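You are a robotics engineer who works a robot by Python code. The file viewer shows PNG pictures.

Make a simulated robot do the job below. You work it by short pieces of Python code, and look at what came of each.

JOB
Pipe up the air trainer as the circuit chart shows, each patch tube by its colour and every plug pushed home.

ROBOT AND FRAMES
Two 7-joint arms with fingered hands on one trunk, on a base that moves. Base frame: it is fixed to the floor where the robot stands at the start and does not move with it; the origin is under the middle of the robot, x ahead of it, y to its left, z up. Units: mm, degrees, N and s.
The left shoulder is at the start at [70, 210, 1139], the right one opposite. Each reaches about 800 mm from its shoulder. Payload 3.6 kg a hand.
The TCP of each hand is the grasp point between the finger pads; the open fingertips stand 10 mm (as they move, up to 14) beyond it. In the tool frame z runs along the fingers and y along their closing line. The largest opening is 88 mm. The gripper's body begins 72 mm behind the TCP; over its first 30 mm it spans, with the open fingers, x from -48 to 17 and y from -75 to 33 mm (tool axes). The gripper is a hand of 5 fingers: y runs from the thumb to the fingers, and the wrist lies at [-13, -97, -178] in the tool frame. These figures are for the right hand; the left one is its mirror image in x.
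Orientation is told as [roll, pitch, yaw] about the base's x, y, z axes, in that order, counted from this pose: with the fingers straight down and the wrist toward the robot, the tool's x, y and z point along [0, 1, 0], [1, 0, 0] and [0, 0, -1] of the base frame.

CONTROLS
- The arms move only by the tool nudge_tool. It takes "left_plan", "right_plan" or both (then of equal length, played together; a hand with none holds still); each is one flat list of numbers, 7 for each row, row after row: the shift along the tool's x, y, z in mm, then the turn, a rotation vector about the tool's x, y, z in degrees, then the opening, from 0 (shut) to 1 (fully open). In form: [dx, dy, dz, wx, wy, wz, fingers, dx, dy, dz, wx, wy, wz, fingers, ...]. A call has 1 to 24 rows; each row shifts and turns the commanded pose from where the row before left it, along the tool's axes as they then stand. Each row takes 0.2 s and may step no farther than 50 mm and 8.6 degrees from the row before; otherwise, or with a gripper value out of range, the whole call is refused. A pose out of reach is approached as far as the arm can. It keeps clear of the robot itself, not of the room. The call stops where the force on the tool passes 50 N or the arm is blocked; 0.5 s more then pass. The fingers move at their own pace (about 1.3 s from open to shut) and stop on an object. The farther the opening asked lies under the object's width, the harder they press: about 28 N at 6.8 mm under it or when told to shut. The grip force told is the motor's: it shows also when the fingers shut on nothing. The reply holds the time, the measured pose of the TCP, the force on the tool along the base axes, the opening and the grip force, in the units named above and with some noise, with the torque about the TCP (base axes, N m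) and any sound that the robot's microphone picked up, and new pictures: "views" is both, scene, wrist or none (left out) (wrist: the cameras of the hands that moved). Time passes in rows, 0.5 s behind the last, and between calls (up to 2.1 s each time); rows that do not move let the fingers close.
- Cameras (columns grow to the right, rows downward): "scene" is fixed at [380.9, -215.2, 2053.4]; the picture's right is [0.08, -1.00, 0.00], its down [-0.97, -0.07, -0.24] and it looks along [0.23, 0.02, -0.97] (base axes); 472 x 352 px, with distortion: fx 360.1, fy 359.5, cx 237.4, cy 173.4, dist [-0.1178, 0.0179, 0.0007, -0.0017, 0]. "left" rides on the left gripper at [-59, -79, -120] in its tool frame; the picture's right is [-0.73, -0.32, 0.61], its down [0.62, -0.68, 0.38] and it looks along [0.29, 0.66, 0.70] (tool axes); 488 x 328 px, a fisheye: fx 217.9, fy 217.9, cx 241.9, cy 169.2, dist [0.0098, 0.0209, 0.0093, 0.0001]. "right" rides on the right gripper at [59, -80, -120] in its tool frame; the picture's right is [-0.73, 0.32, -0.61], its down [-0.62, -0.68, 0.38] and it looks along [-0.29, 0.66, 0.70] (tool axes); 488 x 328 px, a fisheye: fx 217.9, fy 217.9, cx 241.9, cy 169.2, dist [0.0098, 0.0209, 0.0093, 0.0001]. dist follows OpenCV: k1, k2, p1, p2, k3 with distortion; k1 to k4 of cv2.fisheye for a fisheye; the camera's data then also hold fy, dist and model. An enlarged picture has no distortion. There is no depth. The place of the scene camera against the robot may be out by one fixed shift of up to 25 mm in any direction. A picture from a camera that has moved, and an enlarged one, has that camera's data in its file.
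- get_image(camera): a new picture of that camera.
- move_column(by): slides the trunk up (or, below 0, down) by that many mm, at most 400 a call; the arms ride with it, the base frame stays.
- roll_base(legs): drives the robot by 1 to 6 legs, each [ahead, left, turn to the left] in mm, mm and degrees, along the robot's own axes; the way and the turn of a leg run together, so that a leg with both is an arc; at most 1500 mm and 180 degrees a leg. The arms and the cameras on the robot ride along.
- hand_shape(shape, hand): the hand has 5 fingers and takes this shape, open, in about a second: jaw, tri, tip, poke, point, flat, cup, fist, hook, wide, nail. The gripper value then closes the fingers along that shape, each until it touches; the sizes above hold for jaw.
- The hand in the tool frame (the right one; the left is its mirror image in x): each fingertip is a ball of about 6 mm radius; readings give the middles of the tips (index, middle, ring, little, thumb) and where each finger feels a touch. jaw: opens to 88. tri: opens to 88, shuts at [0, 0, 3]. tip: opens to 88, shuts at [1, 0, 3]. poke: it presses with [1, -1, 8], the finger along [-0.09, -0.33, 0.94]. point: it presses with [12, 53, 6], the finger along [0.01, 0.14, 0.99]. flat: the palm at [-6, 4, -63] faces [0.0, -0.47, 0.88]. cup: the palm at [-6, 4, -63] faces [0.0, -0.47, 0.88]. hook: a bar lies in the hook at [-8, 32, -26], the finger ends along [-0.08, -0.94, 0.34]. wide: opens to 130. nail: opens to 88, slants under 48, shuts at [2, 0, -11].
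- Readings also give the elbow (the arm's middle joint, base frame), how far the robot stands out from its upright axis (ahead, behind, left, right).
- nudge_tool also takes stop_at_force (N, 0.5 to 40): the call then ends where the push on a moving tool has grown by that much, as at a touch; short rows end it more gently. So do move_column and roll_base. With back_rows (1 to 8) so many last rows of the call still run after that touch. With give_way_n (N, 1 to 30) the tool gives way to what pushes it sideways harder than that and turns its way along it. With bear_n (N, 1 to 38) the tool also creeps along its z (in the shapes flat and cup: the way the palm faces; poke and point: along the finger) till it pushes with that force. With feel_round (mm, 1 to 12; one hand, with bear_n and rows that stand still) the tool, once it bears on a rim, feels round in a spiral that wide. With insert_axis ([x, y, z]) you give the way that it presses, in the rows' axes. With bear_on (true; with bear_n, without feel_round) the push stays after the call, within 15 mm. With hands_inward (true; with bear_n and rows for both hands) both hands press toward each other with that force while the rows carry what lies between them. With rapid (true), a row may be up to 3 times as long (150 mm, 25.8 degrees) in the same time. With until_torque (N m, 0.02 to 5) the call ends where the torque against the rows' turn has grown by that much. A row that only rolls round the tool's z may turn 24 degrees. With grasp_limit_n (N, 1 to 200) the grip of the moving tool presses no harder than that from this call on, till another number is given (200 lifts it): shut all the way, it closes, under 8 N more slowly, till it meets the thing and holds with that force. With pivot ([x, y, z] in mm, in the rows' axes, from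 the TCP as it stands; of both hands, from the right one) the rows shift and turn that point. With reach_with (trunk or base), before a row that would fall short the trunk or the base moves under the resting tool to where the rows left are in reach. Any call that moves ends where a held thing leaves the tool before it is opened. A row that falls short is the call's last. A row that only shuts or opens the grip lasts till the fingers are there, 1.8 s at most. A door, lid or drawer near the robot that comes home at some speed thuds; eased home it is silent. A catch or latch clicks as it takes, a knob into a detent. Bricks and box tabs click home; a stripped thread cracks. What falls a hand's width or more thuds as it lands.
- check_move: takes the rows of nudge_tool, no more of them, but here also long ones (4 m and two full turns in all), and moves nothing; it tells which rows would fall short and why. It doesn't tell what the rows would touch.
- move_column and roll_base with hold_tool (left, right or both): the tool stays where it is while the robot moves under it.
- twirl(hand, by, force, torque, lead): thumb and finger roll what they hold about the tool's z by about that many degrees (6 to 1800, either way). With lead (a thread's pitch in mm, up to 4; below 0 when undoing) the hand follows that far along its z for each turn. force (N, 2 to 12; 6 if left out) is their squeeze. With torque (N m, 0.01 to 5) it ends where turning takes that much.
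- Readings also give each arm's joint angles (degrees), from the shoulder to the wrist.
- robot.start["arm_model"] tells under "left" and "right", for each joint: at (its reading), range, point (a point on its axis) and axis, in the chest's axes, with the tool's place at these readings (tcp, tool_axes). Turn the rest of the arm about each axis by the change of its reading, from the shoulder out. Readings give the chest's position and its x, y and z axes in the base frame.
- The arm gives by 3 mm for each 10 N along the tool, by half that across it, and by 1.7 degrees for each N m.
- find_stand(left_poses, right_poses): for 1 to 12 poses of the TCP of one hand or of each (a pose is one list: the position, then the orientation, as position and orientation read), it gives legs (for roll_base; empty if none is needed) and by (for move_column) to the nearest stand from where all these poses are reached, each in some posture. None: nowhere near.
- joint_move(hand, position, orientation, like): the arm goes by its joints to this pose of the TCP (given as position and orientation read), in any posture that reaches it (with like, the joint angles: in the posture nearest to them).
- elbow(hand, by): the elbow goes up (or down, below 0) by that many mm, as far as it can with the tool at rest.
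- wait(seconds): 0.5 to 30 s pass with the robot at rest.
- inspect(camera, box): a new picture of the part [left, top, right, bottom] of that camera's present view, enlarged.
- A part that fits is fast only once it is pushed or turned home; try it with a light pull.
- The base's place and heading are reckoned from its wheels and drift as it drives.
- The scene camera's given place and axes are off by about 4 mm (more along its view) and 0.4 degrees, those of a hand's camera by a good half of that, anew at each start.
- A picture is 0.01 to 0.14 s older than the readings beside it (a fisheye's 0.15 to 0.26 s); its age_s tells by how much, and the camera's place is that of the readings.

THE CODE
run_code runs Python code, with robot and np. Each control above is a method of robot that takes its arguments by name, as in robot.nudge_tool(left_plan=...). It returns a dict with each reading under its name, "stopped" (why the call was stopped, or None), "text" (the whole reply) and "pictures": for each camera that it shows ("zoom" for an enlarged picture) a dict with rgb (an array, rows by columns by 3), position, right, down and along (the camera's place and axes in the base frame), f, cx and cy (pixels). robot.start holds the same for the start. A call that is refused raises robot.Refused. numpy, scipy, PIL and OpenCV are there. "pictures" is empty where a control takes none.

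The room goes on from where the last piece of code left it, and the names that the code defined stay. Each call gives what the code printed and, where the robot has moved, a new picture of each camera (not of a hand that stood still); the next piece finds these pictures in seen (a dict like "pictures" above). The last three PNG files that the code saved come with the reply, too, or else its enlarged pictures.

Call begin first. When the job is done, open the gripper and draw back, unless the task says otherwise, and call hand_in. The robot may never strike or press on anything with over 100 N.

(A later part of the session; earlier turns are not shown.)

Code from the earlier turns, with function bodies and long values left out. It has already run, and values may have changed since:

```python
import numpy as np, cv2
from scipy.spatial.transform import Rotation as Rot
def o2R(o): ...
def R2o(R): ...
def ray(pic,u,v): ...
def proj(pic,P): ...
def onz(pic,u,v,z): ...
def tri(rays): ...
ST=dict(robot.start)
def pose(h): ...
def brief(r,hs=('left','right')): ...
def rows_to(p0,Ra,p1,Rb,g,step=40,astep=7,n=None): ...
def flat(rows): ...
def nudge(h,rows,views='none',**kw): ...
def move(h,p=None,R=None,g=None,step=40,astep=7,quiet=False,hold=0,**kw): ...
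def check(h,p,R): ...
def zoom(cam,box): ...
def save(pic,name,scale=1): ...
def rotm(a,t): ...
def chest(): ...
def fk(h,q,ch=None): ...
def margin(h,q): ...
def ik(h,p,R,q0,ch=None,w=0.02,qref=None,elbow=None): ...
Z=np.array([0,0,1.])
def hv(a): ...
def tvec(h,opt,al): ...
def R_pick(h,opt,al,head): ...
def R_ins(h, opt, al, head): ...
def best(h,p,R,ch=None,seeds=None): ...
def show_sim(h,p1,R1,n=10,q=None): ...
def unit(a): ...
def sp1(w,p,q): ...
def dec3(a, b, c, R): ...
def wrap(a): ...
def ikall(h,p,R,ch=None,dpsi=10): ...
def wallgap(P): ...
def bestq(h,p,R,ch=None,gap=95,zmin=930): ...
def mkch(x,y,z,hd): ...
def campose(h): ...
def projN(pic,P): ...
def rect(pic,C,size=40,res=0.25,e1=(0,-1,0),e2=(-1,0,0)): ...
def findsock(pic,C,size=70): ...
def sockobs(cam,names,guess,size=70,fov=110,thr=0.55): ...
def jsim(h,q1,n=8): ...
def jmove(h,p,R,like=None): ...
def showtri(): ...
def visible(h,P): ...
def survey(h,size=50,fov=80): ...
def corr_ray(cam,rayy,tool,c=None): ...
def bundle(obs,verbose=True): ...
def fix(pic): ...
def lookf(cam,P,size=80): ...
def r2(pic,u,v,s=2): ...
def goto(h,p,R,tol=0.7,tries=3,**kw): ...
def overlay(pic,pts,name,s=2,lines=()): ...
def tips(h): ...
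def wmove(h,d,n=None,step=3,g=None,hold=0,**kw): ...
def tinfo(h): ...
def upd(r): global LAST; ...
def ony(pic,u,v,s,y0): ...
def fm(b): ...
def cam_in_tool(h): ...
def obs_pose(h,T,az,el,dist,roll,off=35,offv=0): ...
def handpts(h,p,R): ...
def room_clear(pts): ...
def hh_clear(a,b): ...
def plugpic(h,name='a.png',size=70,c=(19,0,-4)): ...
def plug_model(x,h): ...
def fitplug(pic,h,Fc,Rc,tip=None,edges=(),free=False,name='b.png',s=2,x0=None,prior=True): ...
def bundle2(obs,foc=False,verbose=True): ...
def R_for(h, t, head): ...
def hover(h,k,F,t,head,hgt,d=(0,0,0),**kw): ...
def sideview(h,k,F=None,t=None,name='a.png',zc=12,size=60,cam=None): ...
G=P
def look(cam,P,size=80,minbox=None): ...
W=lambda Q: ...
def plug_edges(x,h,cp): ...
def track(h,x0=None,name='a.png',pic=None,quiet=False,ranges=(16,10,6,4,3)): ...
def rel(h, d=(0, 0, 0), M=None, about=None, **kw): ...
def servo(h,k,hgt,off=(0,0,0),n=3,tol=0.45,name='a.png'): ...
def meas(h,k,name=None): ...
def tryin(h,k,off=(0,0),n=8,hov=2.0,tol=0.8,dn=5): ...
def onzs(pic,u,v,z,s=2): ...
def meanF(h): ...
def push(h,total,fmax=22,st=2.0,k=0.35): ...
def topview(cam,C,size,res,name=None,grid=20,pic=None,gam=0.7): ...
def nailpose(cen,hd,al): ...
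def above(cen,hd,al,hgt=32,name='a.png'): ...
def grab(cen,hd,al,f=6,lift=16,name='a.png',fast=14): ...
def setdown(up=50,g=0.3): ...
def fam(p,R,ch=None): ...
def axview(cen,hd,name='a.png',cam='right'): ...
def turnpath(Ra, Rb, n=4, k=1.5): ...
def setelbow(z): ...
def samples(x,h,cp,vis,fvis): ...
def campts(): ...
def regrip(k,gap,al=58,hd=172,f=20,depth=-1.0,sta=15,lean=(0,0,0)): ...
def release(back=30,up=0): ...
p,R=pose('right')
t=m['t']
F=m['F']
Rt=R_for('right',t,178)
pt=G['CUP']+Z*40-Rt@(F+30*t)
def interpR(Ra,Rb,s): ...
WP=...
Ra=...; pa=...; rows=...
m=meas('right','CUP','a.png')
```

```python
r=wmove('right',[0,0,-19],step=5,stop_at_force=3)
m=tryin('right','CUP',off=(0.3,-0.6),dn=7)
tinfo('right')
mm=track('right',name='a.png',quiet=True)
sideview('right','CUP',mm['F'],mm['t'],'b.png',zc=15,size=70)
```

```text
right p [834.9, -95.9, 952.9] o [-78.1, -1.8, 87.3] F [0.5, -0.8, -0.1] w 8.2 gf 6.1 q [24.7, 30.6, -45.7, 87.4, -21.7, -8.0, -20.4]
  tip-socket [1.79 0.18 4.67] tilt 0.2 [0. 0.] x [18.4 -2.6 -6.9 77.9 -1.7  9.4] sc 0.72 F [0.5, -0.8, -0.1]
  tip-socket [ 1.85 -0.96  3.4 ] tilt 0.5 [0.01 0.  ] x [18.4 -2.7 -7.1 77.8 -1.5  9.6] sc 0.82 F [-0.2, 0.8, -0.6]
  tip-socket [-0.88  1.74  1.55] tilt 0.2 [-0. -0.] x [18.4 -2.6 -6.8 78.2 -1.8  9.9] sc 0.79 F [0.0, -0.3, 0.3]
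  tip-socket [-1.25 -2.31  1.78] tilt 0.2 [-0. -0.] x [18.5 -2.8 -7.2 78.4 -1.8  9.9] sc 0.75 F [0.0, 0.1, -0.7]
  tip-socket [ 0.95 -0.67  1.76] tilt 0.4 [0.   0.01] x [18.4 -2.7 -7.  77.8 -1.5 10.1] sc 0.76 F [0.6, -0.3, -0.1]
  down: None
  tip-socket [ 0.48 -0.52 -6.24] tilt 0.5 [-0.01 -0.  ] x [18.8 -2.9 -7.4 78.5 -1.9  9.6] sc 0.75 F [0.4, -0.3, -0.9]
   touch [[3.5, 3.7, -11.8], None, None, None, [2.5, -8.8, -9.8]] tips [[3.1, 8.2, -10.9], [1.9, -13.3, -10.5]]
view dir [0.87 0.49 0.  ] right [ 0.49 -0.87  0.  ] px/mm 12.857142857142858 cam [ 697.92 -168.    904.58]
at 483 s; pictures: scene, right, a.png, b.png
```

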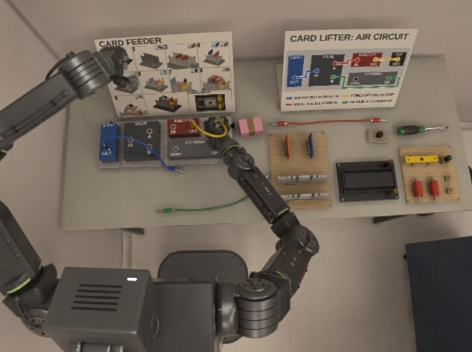

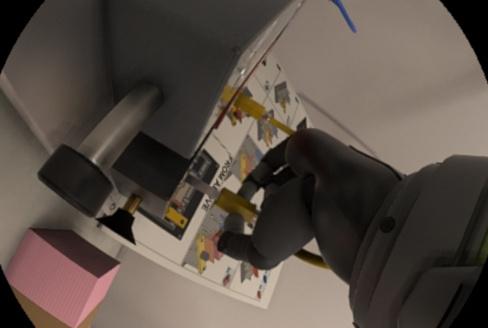

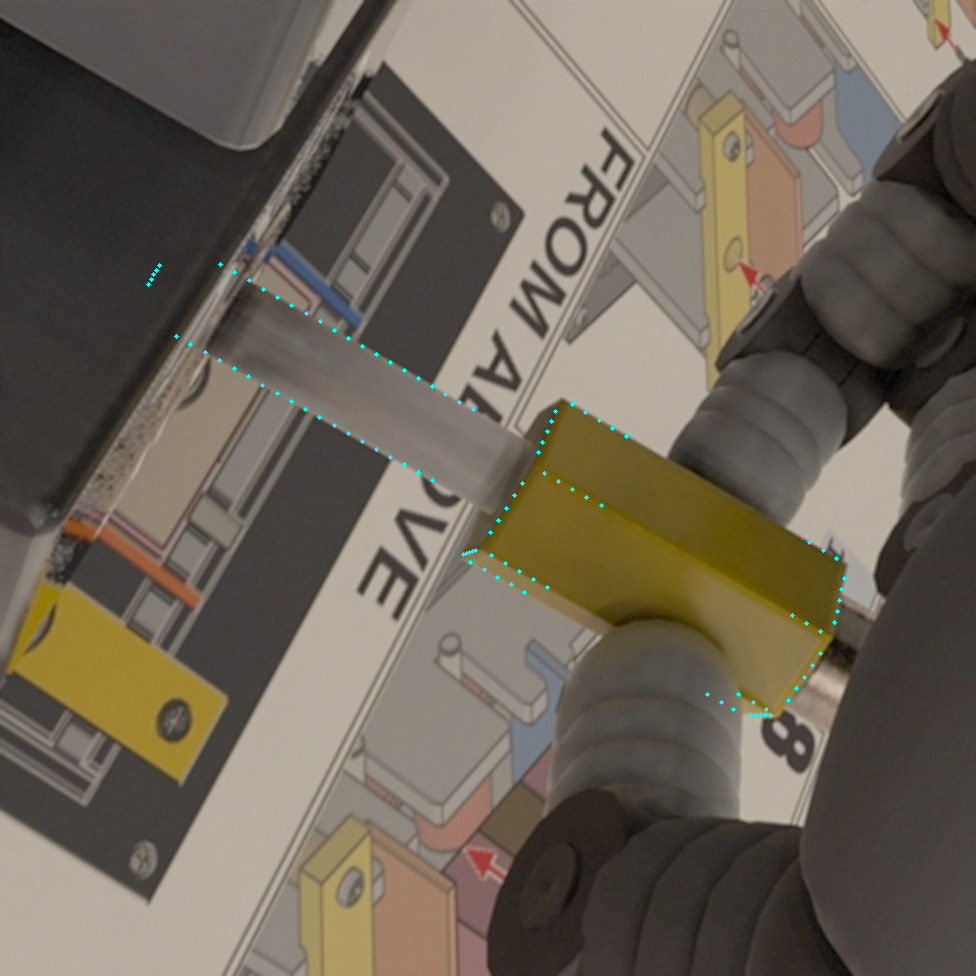

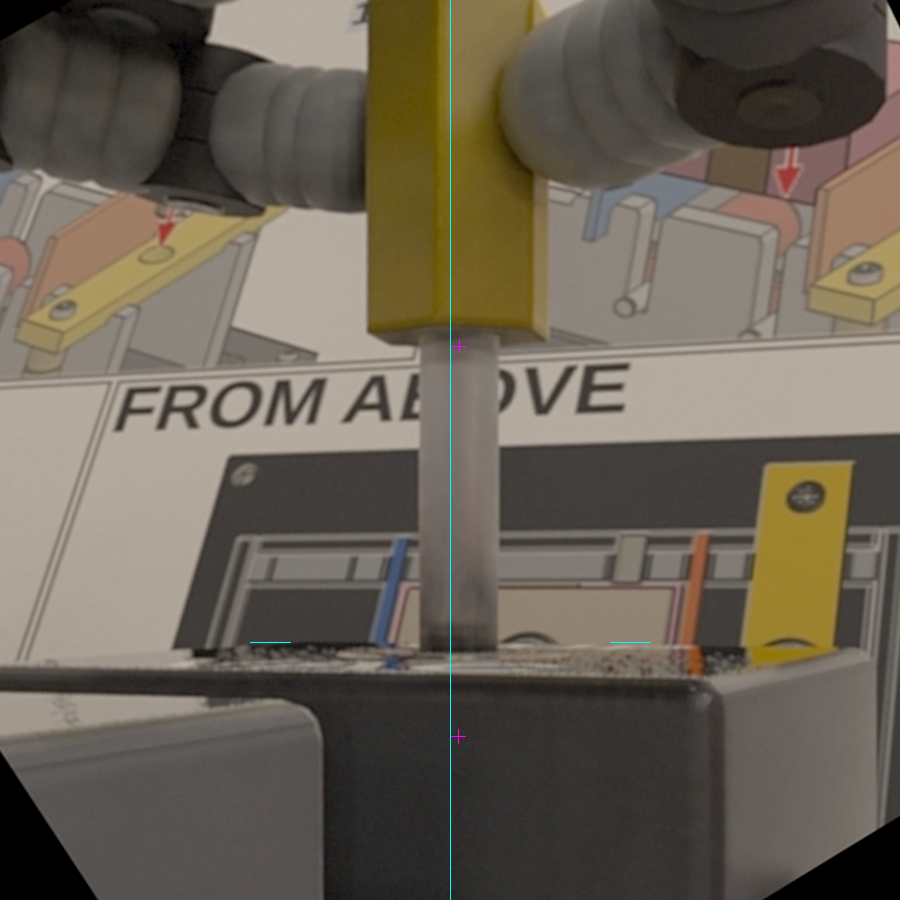

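```python
r=wmove('right',[0,0,-10],step=1.0,stop_at_force=3.5)
tinfo('right')
m=meas('right','CUP')
sideview('right','CUP',m['F'],m['t'],'b.png',zc=15,size=70)
```

```text
right p [833.0, -95.9, 934.5] o [-78.0, -1.8, 87.3] F [-0.5, 0.8, 1.0] w 8.1 gf 6.6 q [22.5, 28.2, -43.2, 84.3, -23.8, -5.0, -21.4]
STOPPED stopped in row 9 (right hand): the force on the tool changed by as much as was asked; the commanded pose now lies on the row's line, as far along as the tool got
   touch [[3.1, 4.3, -10.4], None, None, None, [0.5, -8.6, -9.6]] tips [[3.1, 8.2, -10.9], [1.9, -13.1, -11.1]]
  tip-socket [  0.72   0.39 -11.35] tilt 0.9 [ 0.   -0.01] x [18.1 -2.9 -7.2 77.7 -2.6  8.1] sc 0.72 F [-0.5, 0.8, 1.0]
view dir [0.87 0.49 0.  ] right [ 0.49 -0.87  0.  ] px/mm 12.857142857142858 cam [ 697.41 -166.8   898.99]
at 486 s; pictures: scene, right, b.png
```

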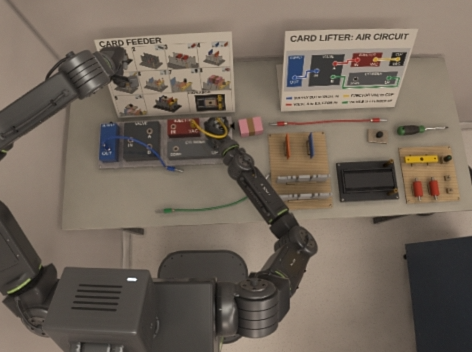

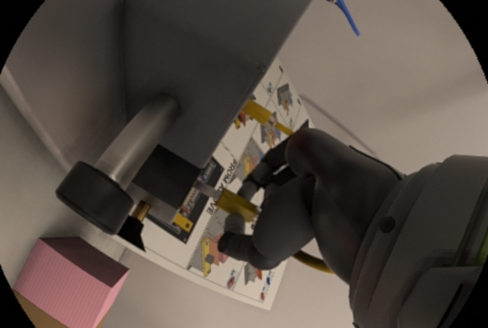

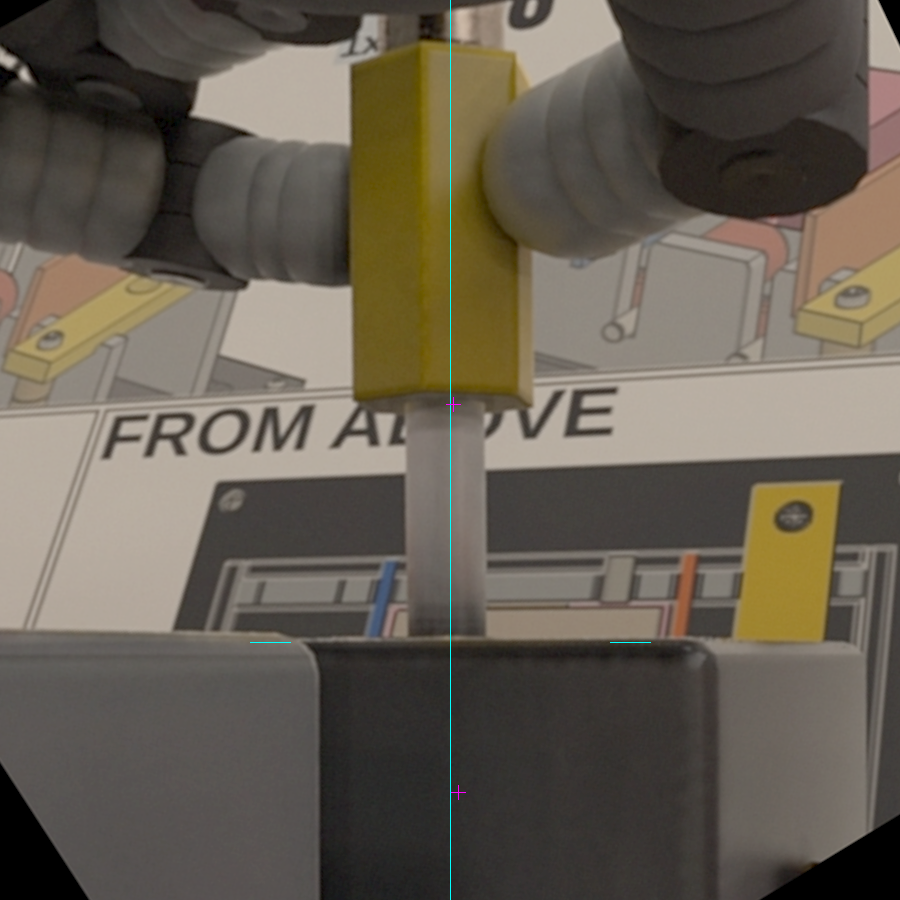

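```python
release(34,12)
r=upd(robot.hand_shape(shape='tip',hand='right'));brief(r,('right',))
r=wmove('right',[0,0,0],g=0.36,n=1,hold=2)
sideview('right','CUP',name='b.png',zc=25,size=100)
topview('left',[800,-80,920],(360,320),0.36,'c.png',20)
```

```text
right p [823.7, -96.8, 933.5] o [-78.2, -1.7, 87.4] F [0.5, -0.4, -0.3] w 28.8 gf 0.0 q [20.6, 28.7, -42.5, 86.7, -24.3, -5.8, -21.7]
right p [799.2, -93.7, 946.3] o [-78.1, -1.8, 87.4] F [0.6, 0.6, 0.3] w 28.9 gf 0.1 q [17.9, 31.6, -43.0, 94.5, -23.8, -10.4, -21.7]
right p [799.1, -93.8, 946.4] o [-78.1, -1.8, 87.4] F [0.3, -0.4, 0.0] w 82.7 gf 0.0 q [17.8, 31.6, -43.0, 94.5, -23.8, -10.4, -21.7]
right p [799.1, -93.7, 946.4] o [-78.1, -1.8, 87.4] F [0.3, -0.2, 0.3] w 30.4 gf 0.1 q [17.8, 31.6, -43.0, 94.5, -23.8, -10.4, -21.7]
view dir [0.92 0.4  0.  ] right [ 0.4  -0.92  0.  ] px/mm 9.0 cam [ 662.52 -166.81  910.48]
at 493 s; pictures: scene, right, b.png, c.png
```

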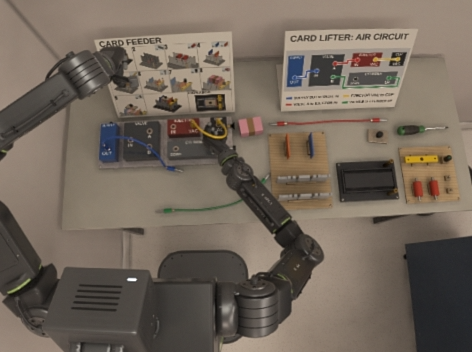

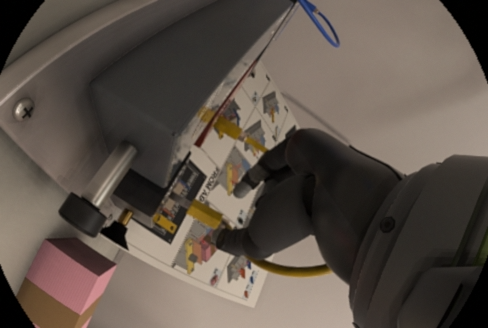

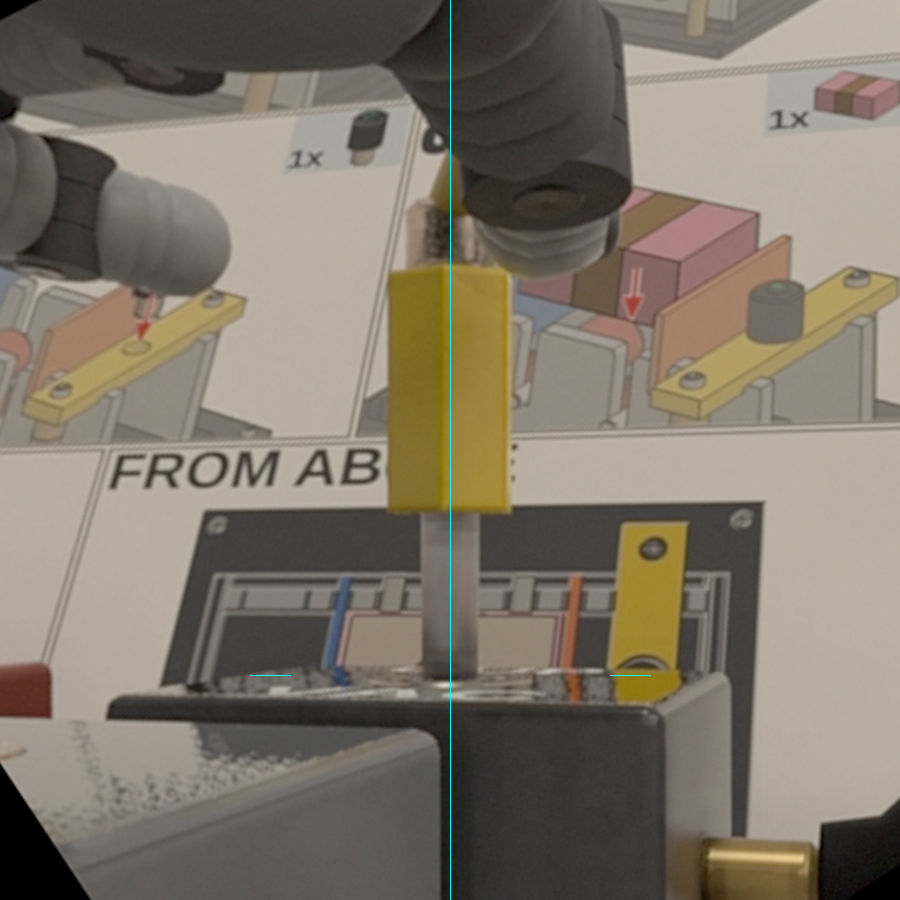

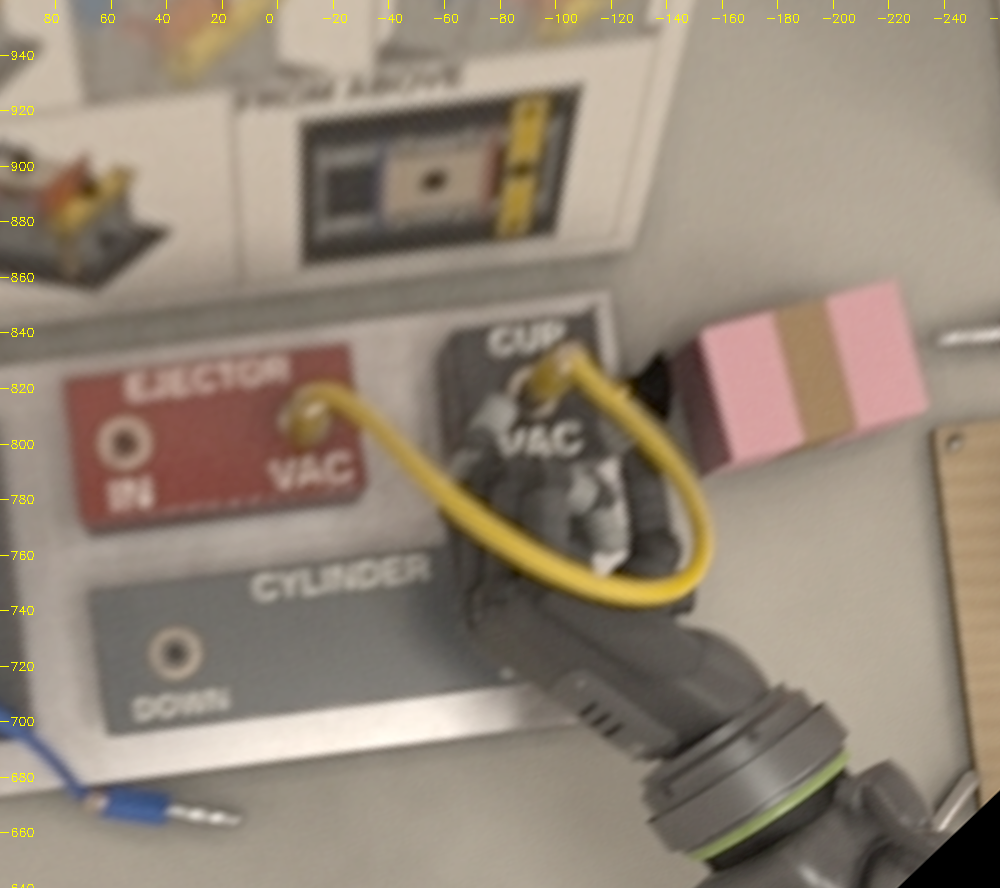

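```python
regrip('CUP',18.8,al=58,hd=195,sta=18,depth=0.5,f=22)
print('cam',campts())
sideview('right','CUP',name='a.png',zc=25,size=100)
if 9<ST['right_grip_width']<15:
    Fm=push('right',26,fmax=19,k=0.15)
    sideview('right','CUP',name='b.png',zc=15,size=70)
```

```text
right p [814.3, -97.7, 945.2] o [-57.7, -0.2, 105.2] F [0.3, -0.2, -0.1] w 31.5 gf 0.1 q [67.7, 45.2, -100.9, 86.6, 10.1, 4.5, -6.9]
   err [1.17 1.77 0.92] elbow [521.3, -417.1, 1194.2] gap 883
right p [820.8, -97.6, 939.7] o [-57.9, 0.2, 104.8] F [0.7, 0.1, 0.3] w 31.5 gf 0.1 q [67.0, 43.7, -100.3, 84.2, 9.8, 4.6, -7.2]
   err [-0.52 -0.33  0.72] elbow [519.9, -411.9, 1186.9] gap 878
   touch None tips [[0.4, 22.3, 3.2], [-0.4, -22.8, 2.4]]
right p [822.6, -98.7, 940.0] o [-58.1, 0.3, 104.8] F [2.4, -1.1, 0.4] w 6.8 gf 21.9 q [66.9, 43.6, -100.2, 84.0, 9.8, 4.8, -7.2]
   touch [[1.3, 7.5, 2.4], None, None, None, [1.1, -3.7, -1.5]] tips [[1.4, 9.0, 3.2], [0.1, -6.9, 1.7]]
cam [ 706.79 -216.1   954.59]
view dir [0.71 0.71 0.  ] right [ 0.71 -0.71  0.  ] px/mm 9.0 cam [ 711.33 -208.2   952.38]
at 500 s; pictures: scene, right, a.png
```

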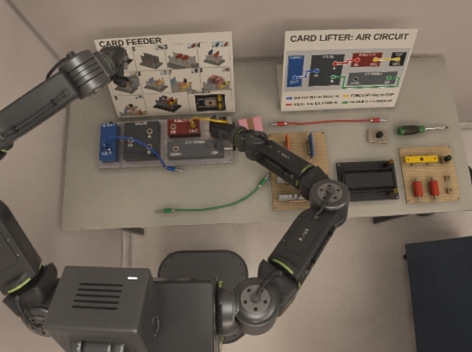

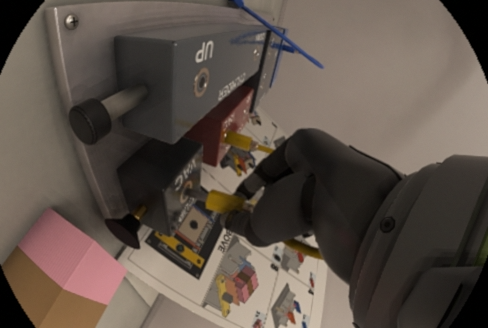

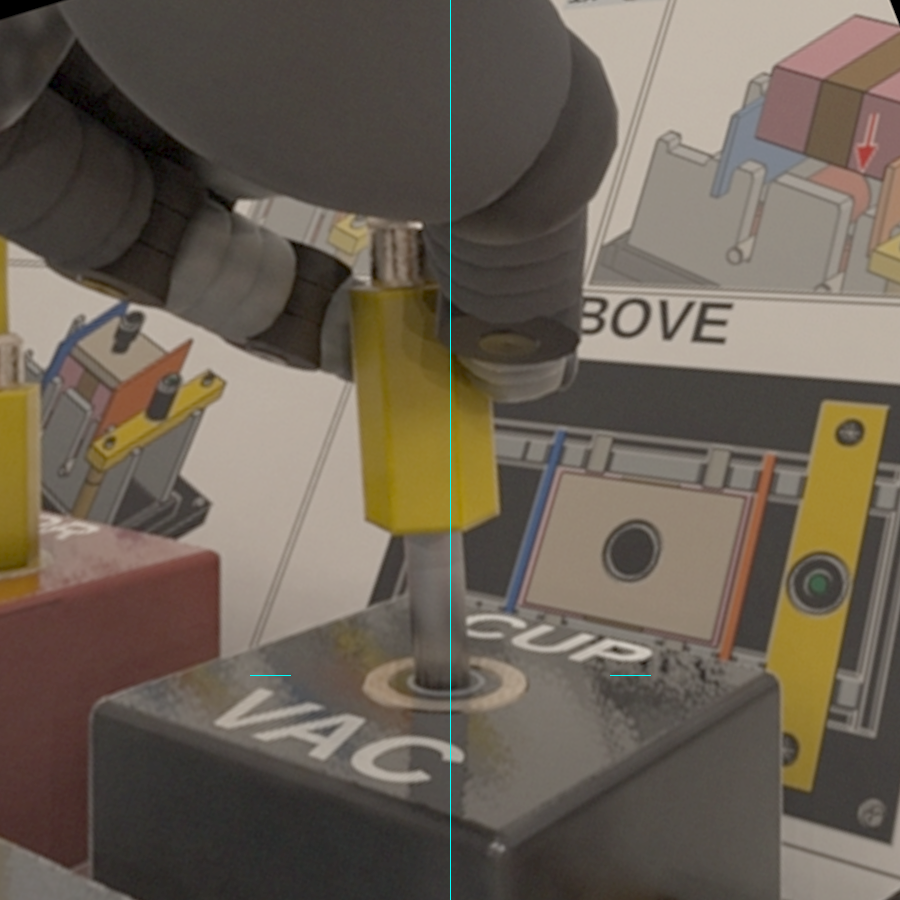

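```python
r=wmove('right',[1.2,-1.6,0],n=2,hold=2);tinfo('right')
sideview('right','CUP',name='a.png',zc=25,size=100)
Fm=push('right',10,fmax=19,k=0.2)
tinfo('right')
sideview('right','CUP',name='b.png',zc=25,size=100)
```

```text
right p [823.6, -98.2, 939.4] o [-58.0, 0.3, 104.8] F [3.0, 0.1, 0.1] w 6.9 gf 21.9 q [67.1, 43.5, -100.4, 83.6, 9.9, 5.1, -7.1]
   touch [[1.0, 7.1, 1.3], None, None, None, [0.8, -3.5, -1.6]] tips [[1.4, 9.0, 3.2], [-0.1, -6.3, 1.5]]
view dir [0.69 0.72 0.  ] right [ 0.72 -0.69  0.  ] px/mm 9.0 cam [ 713.33 -210.8   952.68]
  z 938.0 [825.4 -98.4] F [4.87 0.84 3.52] w 6.8 
  z 937.8 [826.7 -99. ] F [4.61 0.05 6.38] w 6.4 
  z 937.3 [825.4 -98.4] F [ 4.12 -0.26  7.79] w 6.6 
  z 935.5 [828.4 -97.7] F [4.28 0.39 9.08] w 6.9 
  z 934.5 [829.3 -97.5] F [ 5.7   0.31 12.13] w 7.0 
  z 932.3 [830.5 -96.4] F [ 6.11  0.4  12.49] w 6.9 
  z 931.6 [830.7 -98.1] F [ 6.35  0.72 15.78] w 6.8 
  z 929.4 [832.  -97.2] F [ 5.43  1.29 12.86] w 7.1 
  z 926.1 [832.7 -97.2] F [ 3.96 -0.25  9.39] w 7.0 
   touch [[2.1, 6.6, -4.8], [-8.3, 6.2, -23.4], None, None, [-2.1, 0.5, -8.8]] tips [[0.7, 4.4, 0.5], [-3.0, 0.1, -1.1]]
view dir [0.67 0.74 0.  ] right [ 0.74 -0.67  0.  ] px/mm 9.0 cam [ 722.23 -208.1   939.07]
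at 509 s; pictures: scene, right, a.png, b.png
```

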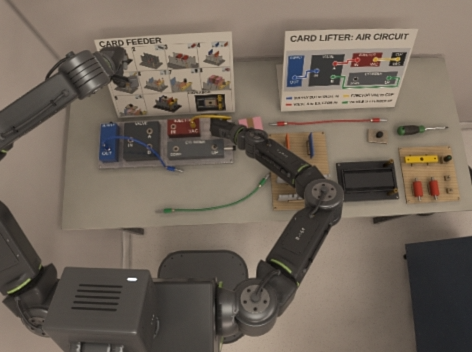

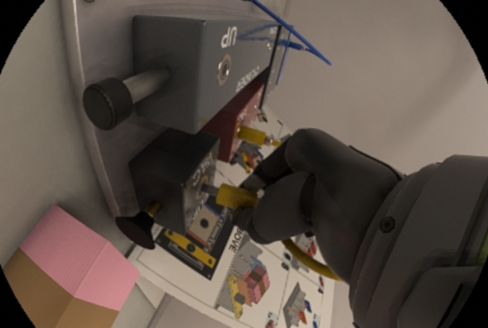

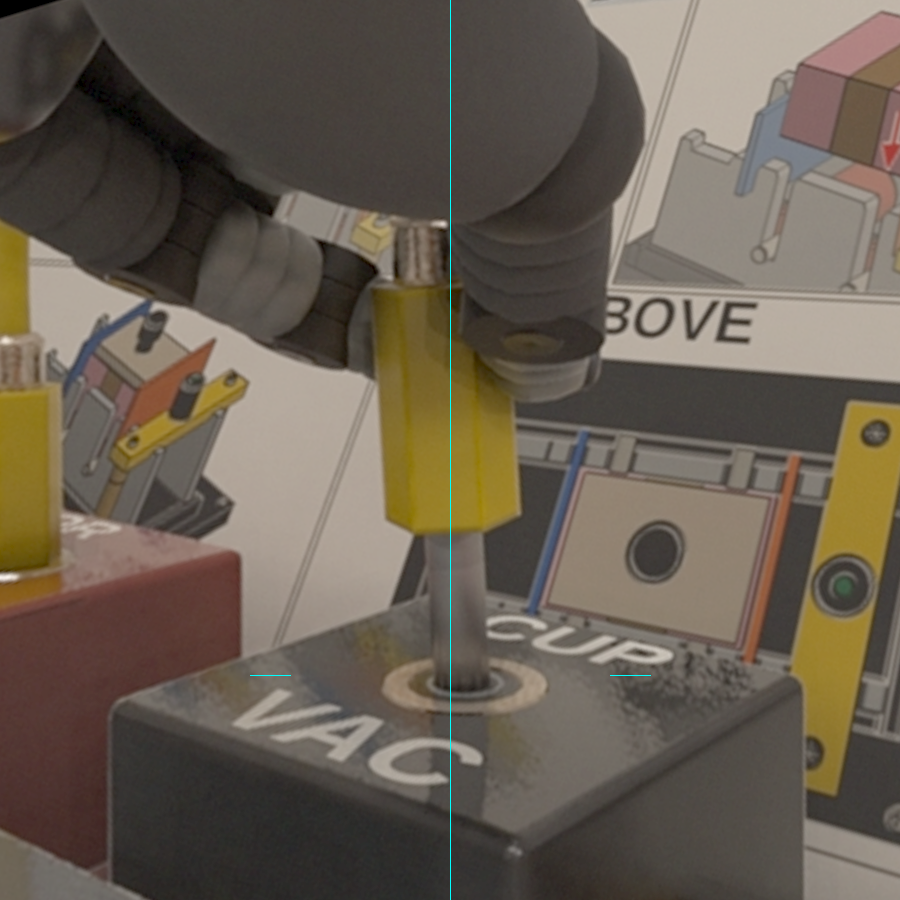

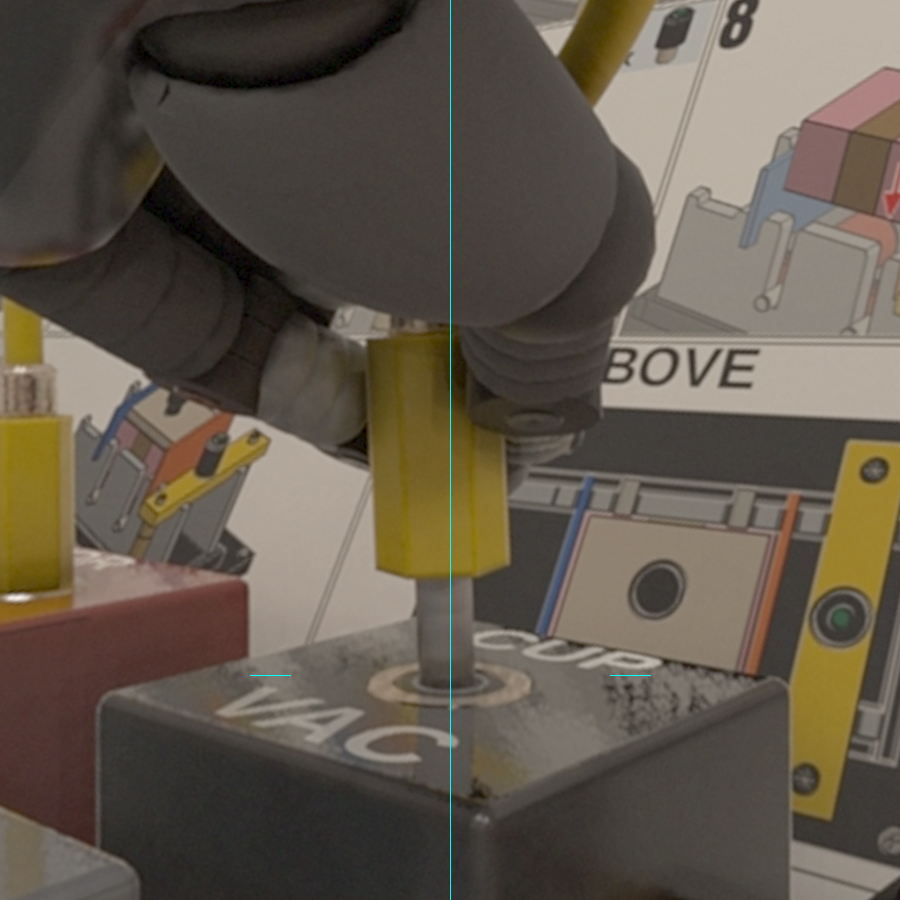

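```python
release(22,6)
sideview('right','CUP',name='a.png',zc=25,size=100)
regrip('CUP',12.5,al=58,hd=195,sta=18,depth=3.0,f=22)
sideview('right','CUP',name='b.png',zc=25,size=100)
```

```text
right p [821.2, -101.1, 927.1] o [-58.0, 0.4, 104.8] F [-0.5, -0.3, -0.1] w 28.9 gf 0.1 q [64.6, 43.0, -98.8, 81.8, 9.2, 6.1, -8.1]
right p [809.4, -103.5, 931.4] o [-58.0, 0.4, 104.8] F [-0.1, -0.6, 0.3] w 28.9 gf 0.0 q [64.5, 45.3, -98.4, 86.0, 8.9, 4.1, -8.3]
view dir [0.73 0.69 0.  ] right [ 0.69 -0.73  0.  ] px/mm 9.0 cam [ 698.63 -214.6   946.68]
right p [811.7, -99.6, 940.0] o [-58.1, -0.3, 104.8] F [0.0, 0.4, -0.1] w 28.9 gf 0.0 q [65.6, 45.3, -98.9, 86.6, 9.3, 3.9, -7.6]
   err [0.62 0.42 0.69] elbow [515.4, -416.5, 1181.5] gap 882
right p [819.0, -97.3, 935.0] o [-57.9, -0.5, 105.3] F [-0.4, -0.6, 0.3] w 28.9 gf 0.1 q [66.0, 43.5, -99.7, 83.1, 9.4, 6.2, -7.2]
   err [-0.27  0.52  0.99] elbow [521.9, -408.5, 1182.6] gap 875
   touch None tips [[0.5, 21.4, 4.3], [-0.2, -20.9, 1.6]]
right p [822.0, -98.4, 934.7] o [-57.9, -0.5, 105.3] F [3.2, 1.8, 0.0] w 7.3 gf 21.9 q [65.9, 43.4, -99.6, 83.0, 9.4, 6.2, -7.2]
   touch [[1.8, 6.2, 0.9], None, None, None, [0.4, -7.4, 0.3]] tips [[1.2, 8.3, 3.8], [0.0, -10.2, 1.8]]
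view dir [0.7  0.71 0.  ] right [ 0.71 -0.7   0.  ] px/mm 9.0 cam [ 711.15 -210.54  947.78]
at 521 s; pictures: scene, right, a.png, b.png
```

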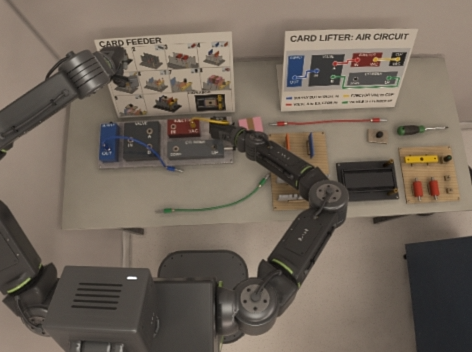

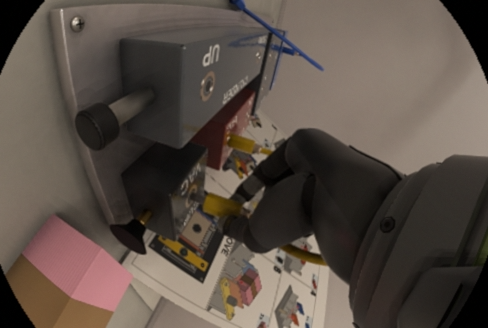

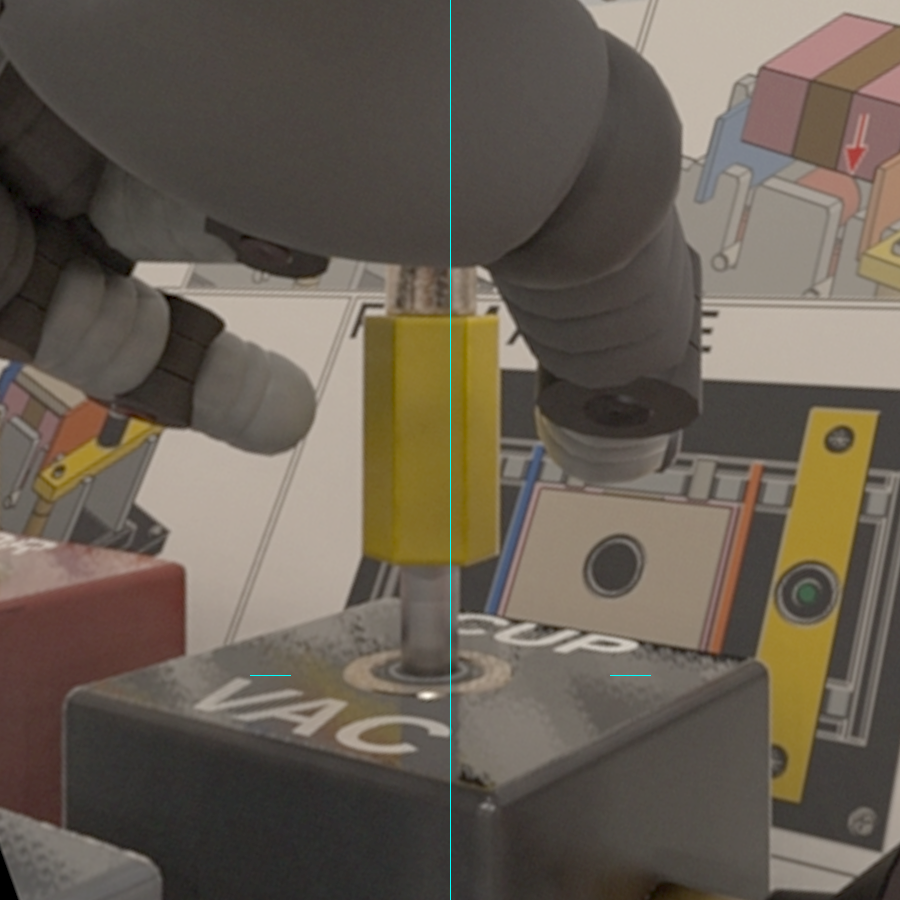

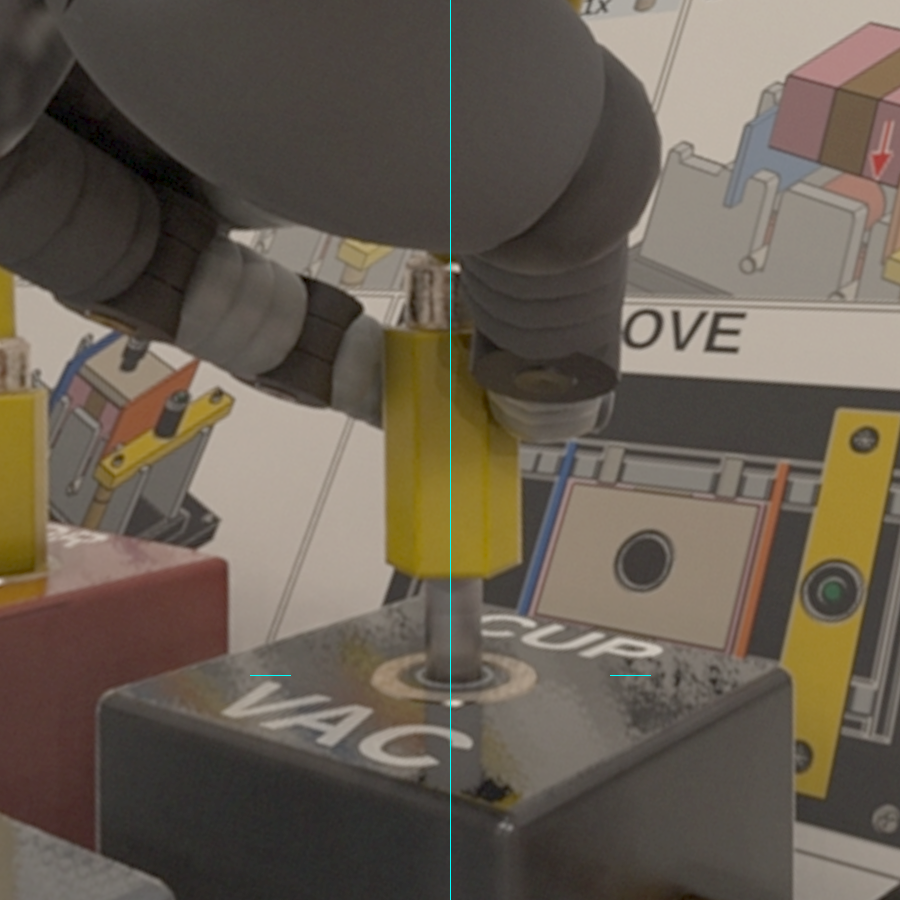

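```python
Fm=push('right',19,fmax=19,k=0.03)
tinfo('right');print(LAST.get('text','')[-300:] if isinstance(LAST,dict) else '')
sideview('right','CUP',name='b.png',zc=15,size=70)
```

```text
z 933.6 [821.6 -96.3] F [4.2  0.96 2.49] w 7.3 
  z 932.6 [820.4 -97.1] F [4.23 1.22 6.65] w 7.3 
  z 931.9 [820.6 -96.2] F [3.39 0.93 9.08] w 7.2 
  z 931.1 [822.6 -97.2] F [ 5.14  1.19 11.35] w 7.2 
  z 928.1 [825.  -95.3] F [ 6.84  0.67 11.28] w 7.4 
  z 927.7 [824.7 -95.2] F [ 9.07  1.92 13.76] w 6.8 
  z 925.9 [822.8 -96.8] F [ 8.2   1.71 15.82] w 6.1 
  z 924.4 [823.9 -95.7] F [ 7.82  1.87 14.11] w 5.9 
  z 923.0 [824.3 -96.9] F [ 8.25  0.96 15.38] w 6.3 
  z 921.3 [824.1 -95.3] F [ 9.47  1.55 15.78] w 6.1 
  z 920.0 [824.9 -95.5] F [10.13  1.05 18.9 ] w 6.1 
  z 918.9 [824.3 -95.8] F [ 9.94  1.53 19.09] w 3.4 
   touch [[2.7, 3.7, -0.1], None, None, None, [-5.7, -7.1, -5.2]] tips [[0.2, 4.2, 2.6], [-7.4, -8.9, -0.4]]
ool's z of: [110.0, -50.0]
trunk travel left (down, up): [-821.0, 119.0]
robot x, y, heading: [195.4, -39.4, 5.7]
stands out: [639.0, 267.0, 385.0, 460.0]
chest position: [196.0, -39.6, 1286.5]
chest axes: [[0.9949, 0.1011, -0.0024], [-0.1011, 0.9949, -0.0002], [0.0024, 0.0004, 1.0]]
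stops so far: 1
view dir [0.7  0.71 0.  ] right [ 0.71 -0.7   0.  ] px/mm 12.857142857142858 cam [ 713.94 -207.45  930.25]
at 533 s; pictures: scene, right, b.png
```

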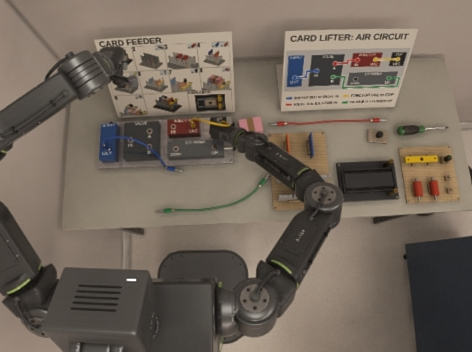

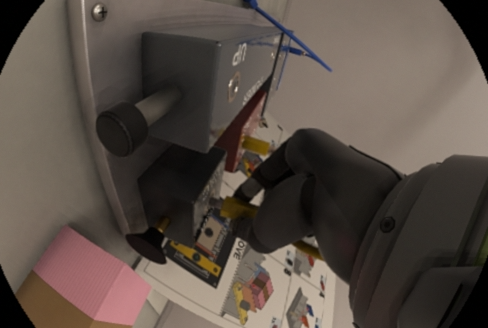

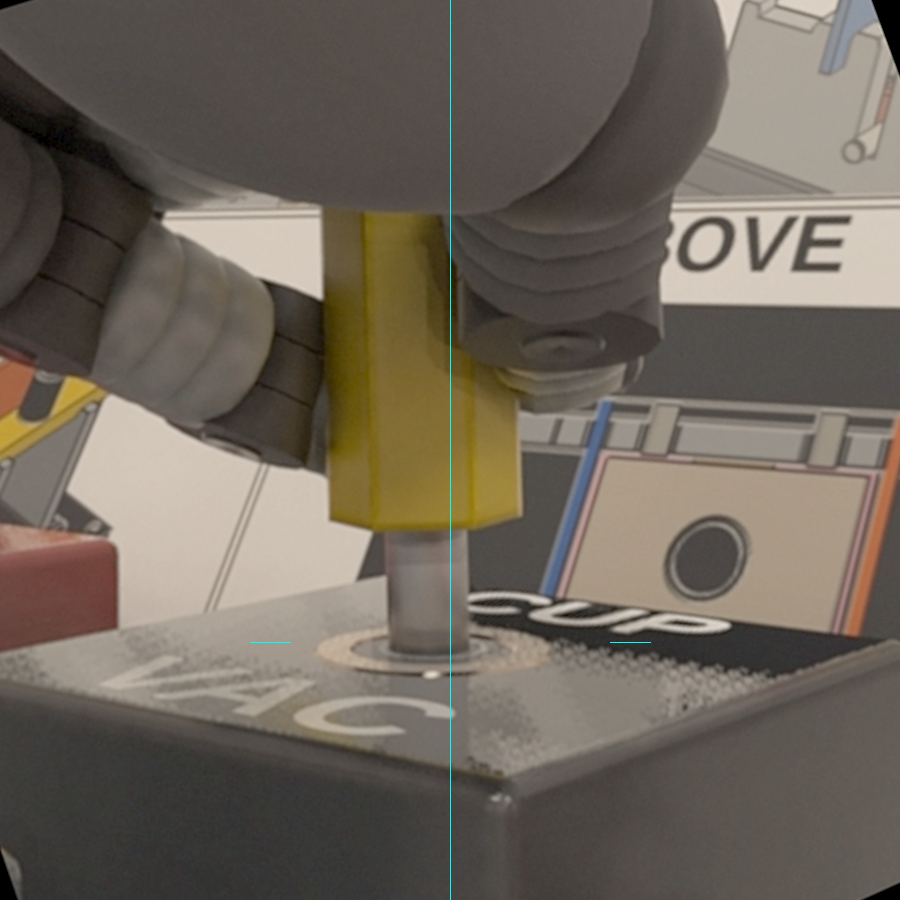

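```python
release(20,14)
regrip('CUP',9.7,al=58,hd=195,sta=31,depth=2.5,f=14)
sideview('right','CUP',name='a.png',zc=25,size=80)
```

```text
right p [811.8, -100.0, 918.9] o [-57.8, -0.3, 105.5] F [0.5, 0.9, 0.4] w 29.0 gf 0.1 q [62.0, 43.8, -96.9, 82.8, 8.4, 6.4, -9.0]
right p [800.9, -102.5, 933.2] o [-58.0, -0.3, 105.3] F [-0.4, -0.1, 0.6] w 29.0 gf 0.1 q [63.4, 46.3, -97.5, 87.7, 8.5, 4.1, -8.5]
right p [813.5, -99.5, 948.4] o [-58.2, 0.1, 104.8] F [-0.4, -0.2, 0.5] w 29.0 gf 0.1 q [67.5, 45.7, -100.2, 87.8, 9.3, 3.2, -6.7]
   err [ 2.01  0.41 -0.84] elbow [517.4, -417.6, 1189.0] gap 883
right p [820.3, -97.8, 944.0] o [-58.3, 0.0, 104.8] F [0.3, 0.6, 0.3] w 29.0 gf 0.1 q [67.2, 44.1, -100.2, 84.8, 9.3, 4.6, -6.6]
   err [ 0.62 -0.09  0.06] elbow [522.1, -414.1, 1188.5] gap 880
   touch None tips [[0.4, 20.5, 2.7], [0.4, -21.5, 3.2]]
right p [821.2, -97.1, 941.7] o [-58.4, -0.1, 104.8] F [0.8, -0.1, 1.0] w 0.8 gf 6.4 q [67.0, 44.0, -100.0, 84.6, 9.3, 4.8, -6.7]
   touch [[1.6, 4.7, 1.9], None, None, None, [-0.6, -4.9, 1.8]] tips [[0.6, 7.3, 3.5], [-0.7, -7.7, 1.6]]
view dir [0.71 0.7  0.  ] right [ 0.7  -0.71  0.  ] px/mm 11.25 cam [ 709.53 -209.52  955.67]
at 545 s; pictures: scene, right, a.png
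```

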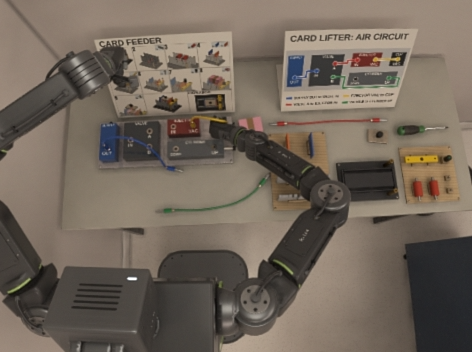

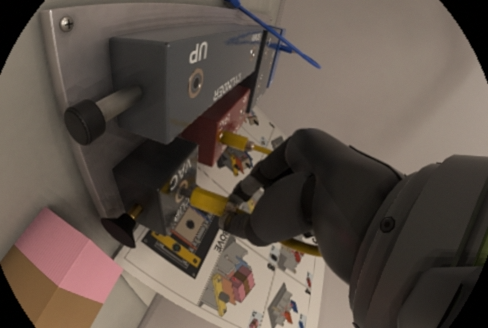

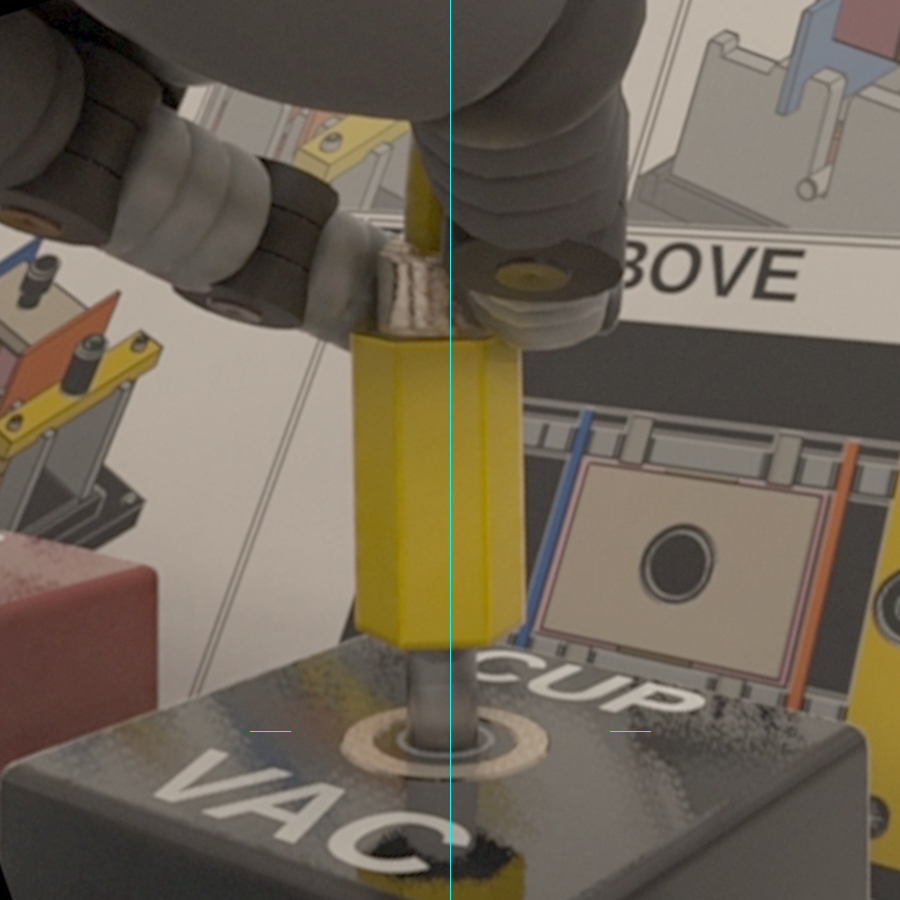

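```python
Fm=push('right',16,fmax=22,k=0.1)
tinfo('right')
sideview('right','CUP',name='b.png',zc=15,size=70)
```

```text
z 940.2 [821.8 -97.8] F [2.69 0.82 2.17] w 0.6 
  z 939.7 [822.4 -98.3] F [3.25 1.19 3.33] w 0.7 
  z 938.5 [821.4 -97.5] F [3.15 0.76 7.18] w 0.6 
  z 939.1 [821.9 -96.4] F [ 3.7   1.01 10.99] w 0.6 
  z 937.5 [821.4 -97.1] F [ 4.24  0.93 13.18] w 0.7 
  z 934.8 [822.3 -97.5] F [ 2.47  0.5  13.56] w 0.9 
  z 934.5 [822.4 -97.2] F [ 3.79  0.08 15.26] w 0.8 
  z 932.2 [823.6 -96.6] F [ 4.54  0.23 17.05] w 0.8 
  z 929.2 [823.6 -96. ] F [ 3.17  0.88 12.04] w 0.8 
  z 927.2 [823.2 -96.7] F [ 3.69  0.16 12.76] w 0.8 
   >> heard: snap
  z 924.2 [823.4 -96.7] F [ 2.    0.52 11.51] w 0.8 
   touch [[0.1, 5.5, 2.5], None, None, None, [-5.5, -3.1, -2.1]] tips [[1.2, 6.1, 4.9], [-7.0, -4.6, 0.5]]
view dir [0.7  0.71 0.  ] right [ 0.71 -0.7   0.  ] px/mm 12.857142857142858 cam [ 713.23 -208.72  935.55]
at 556 s; pictures: scene, right, b.png
```

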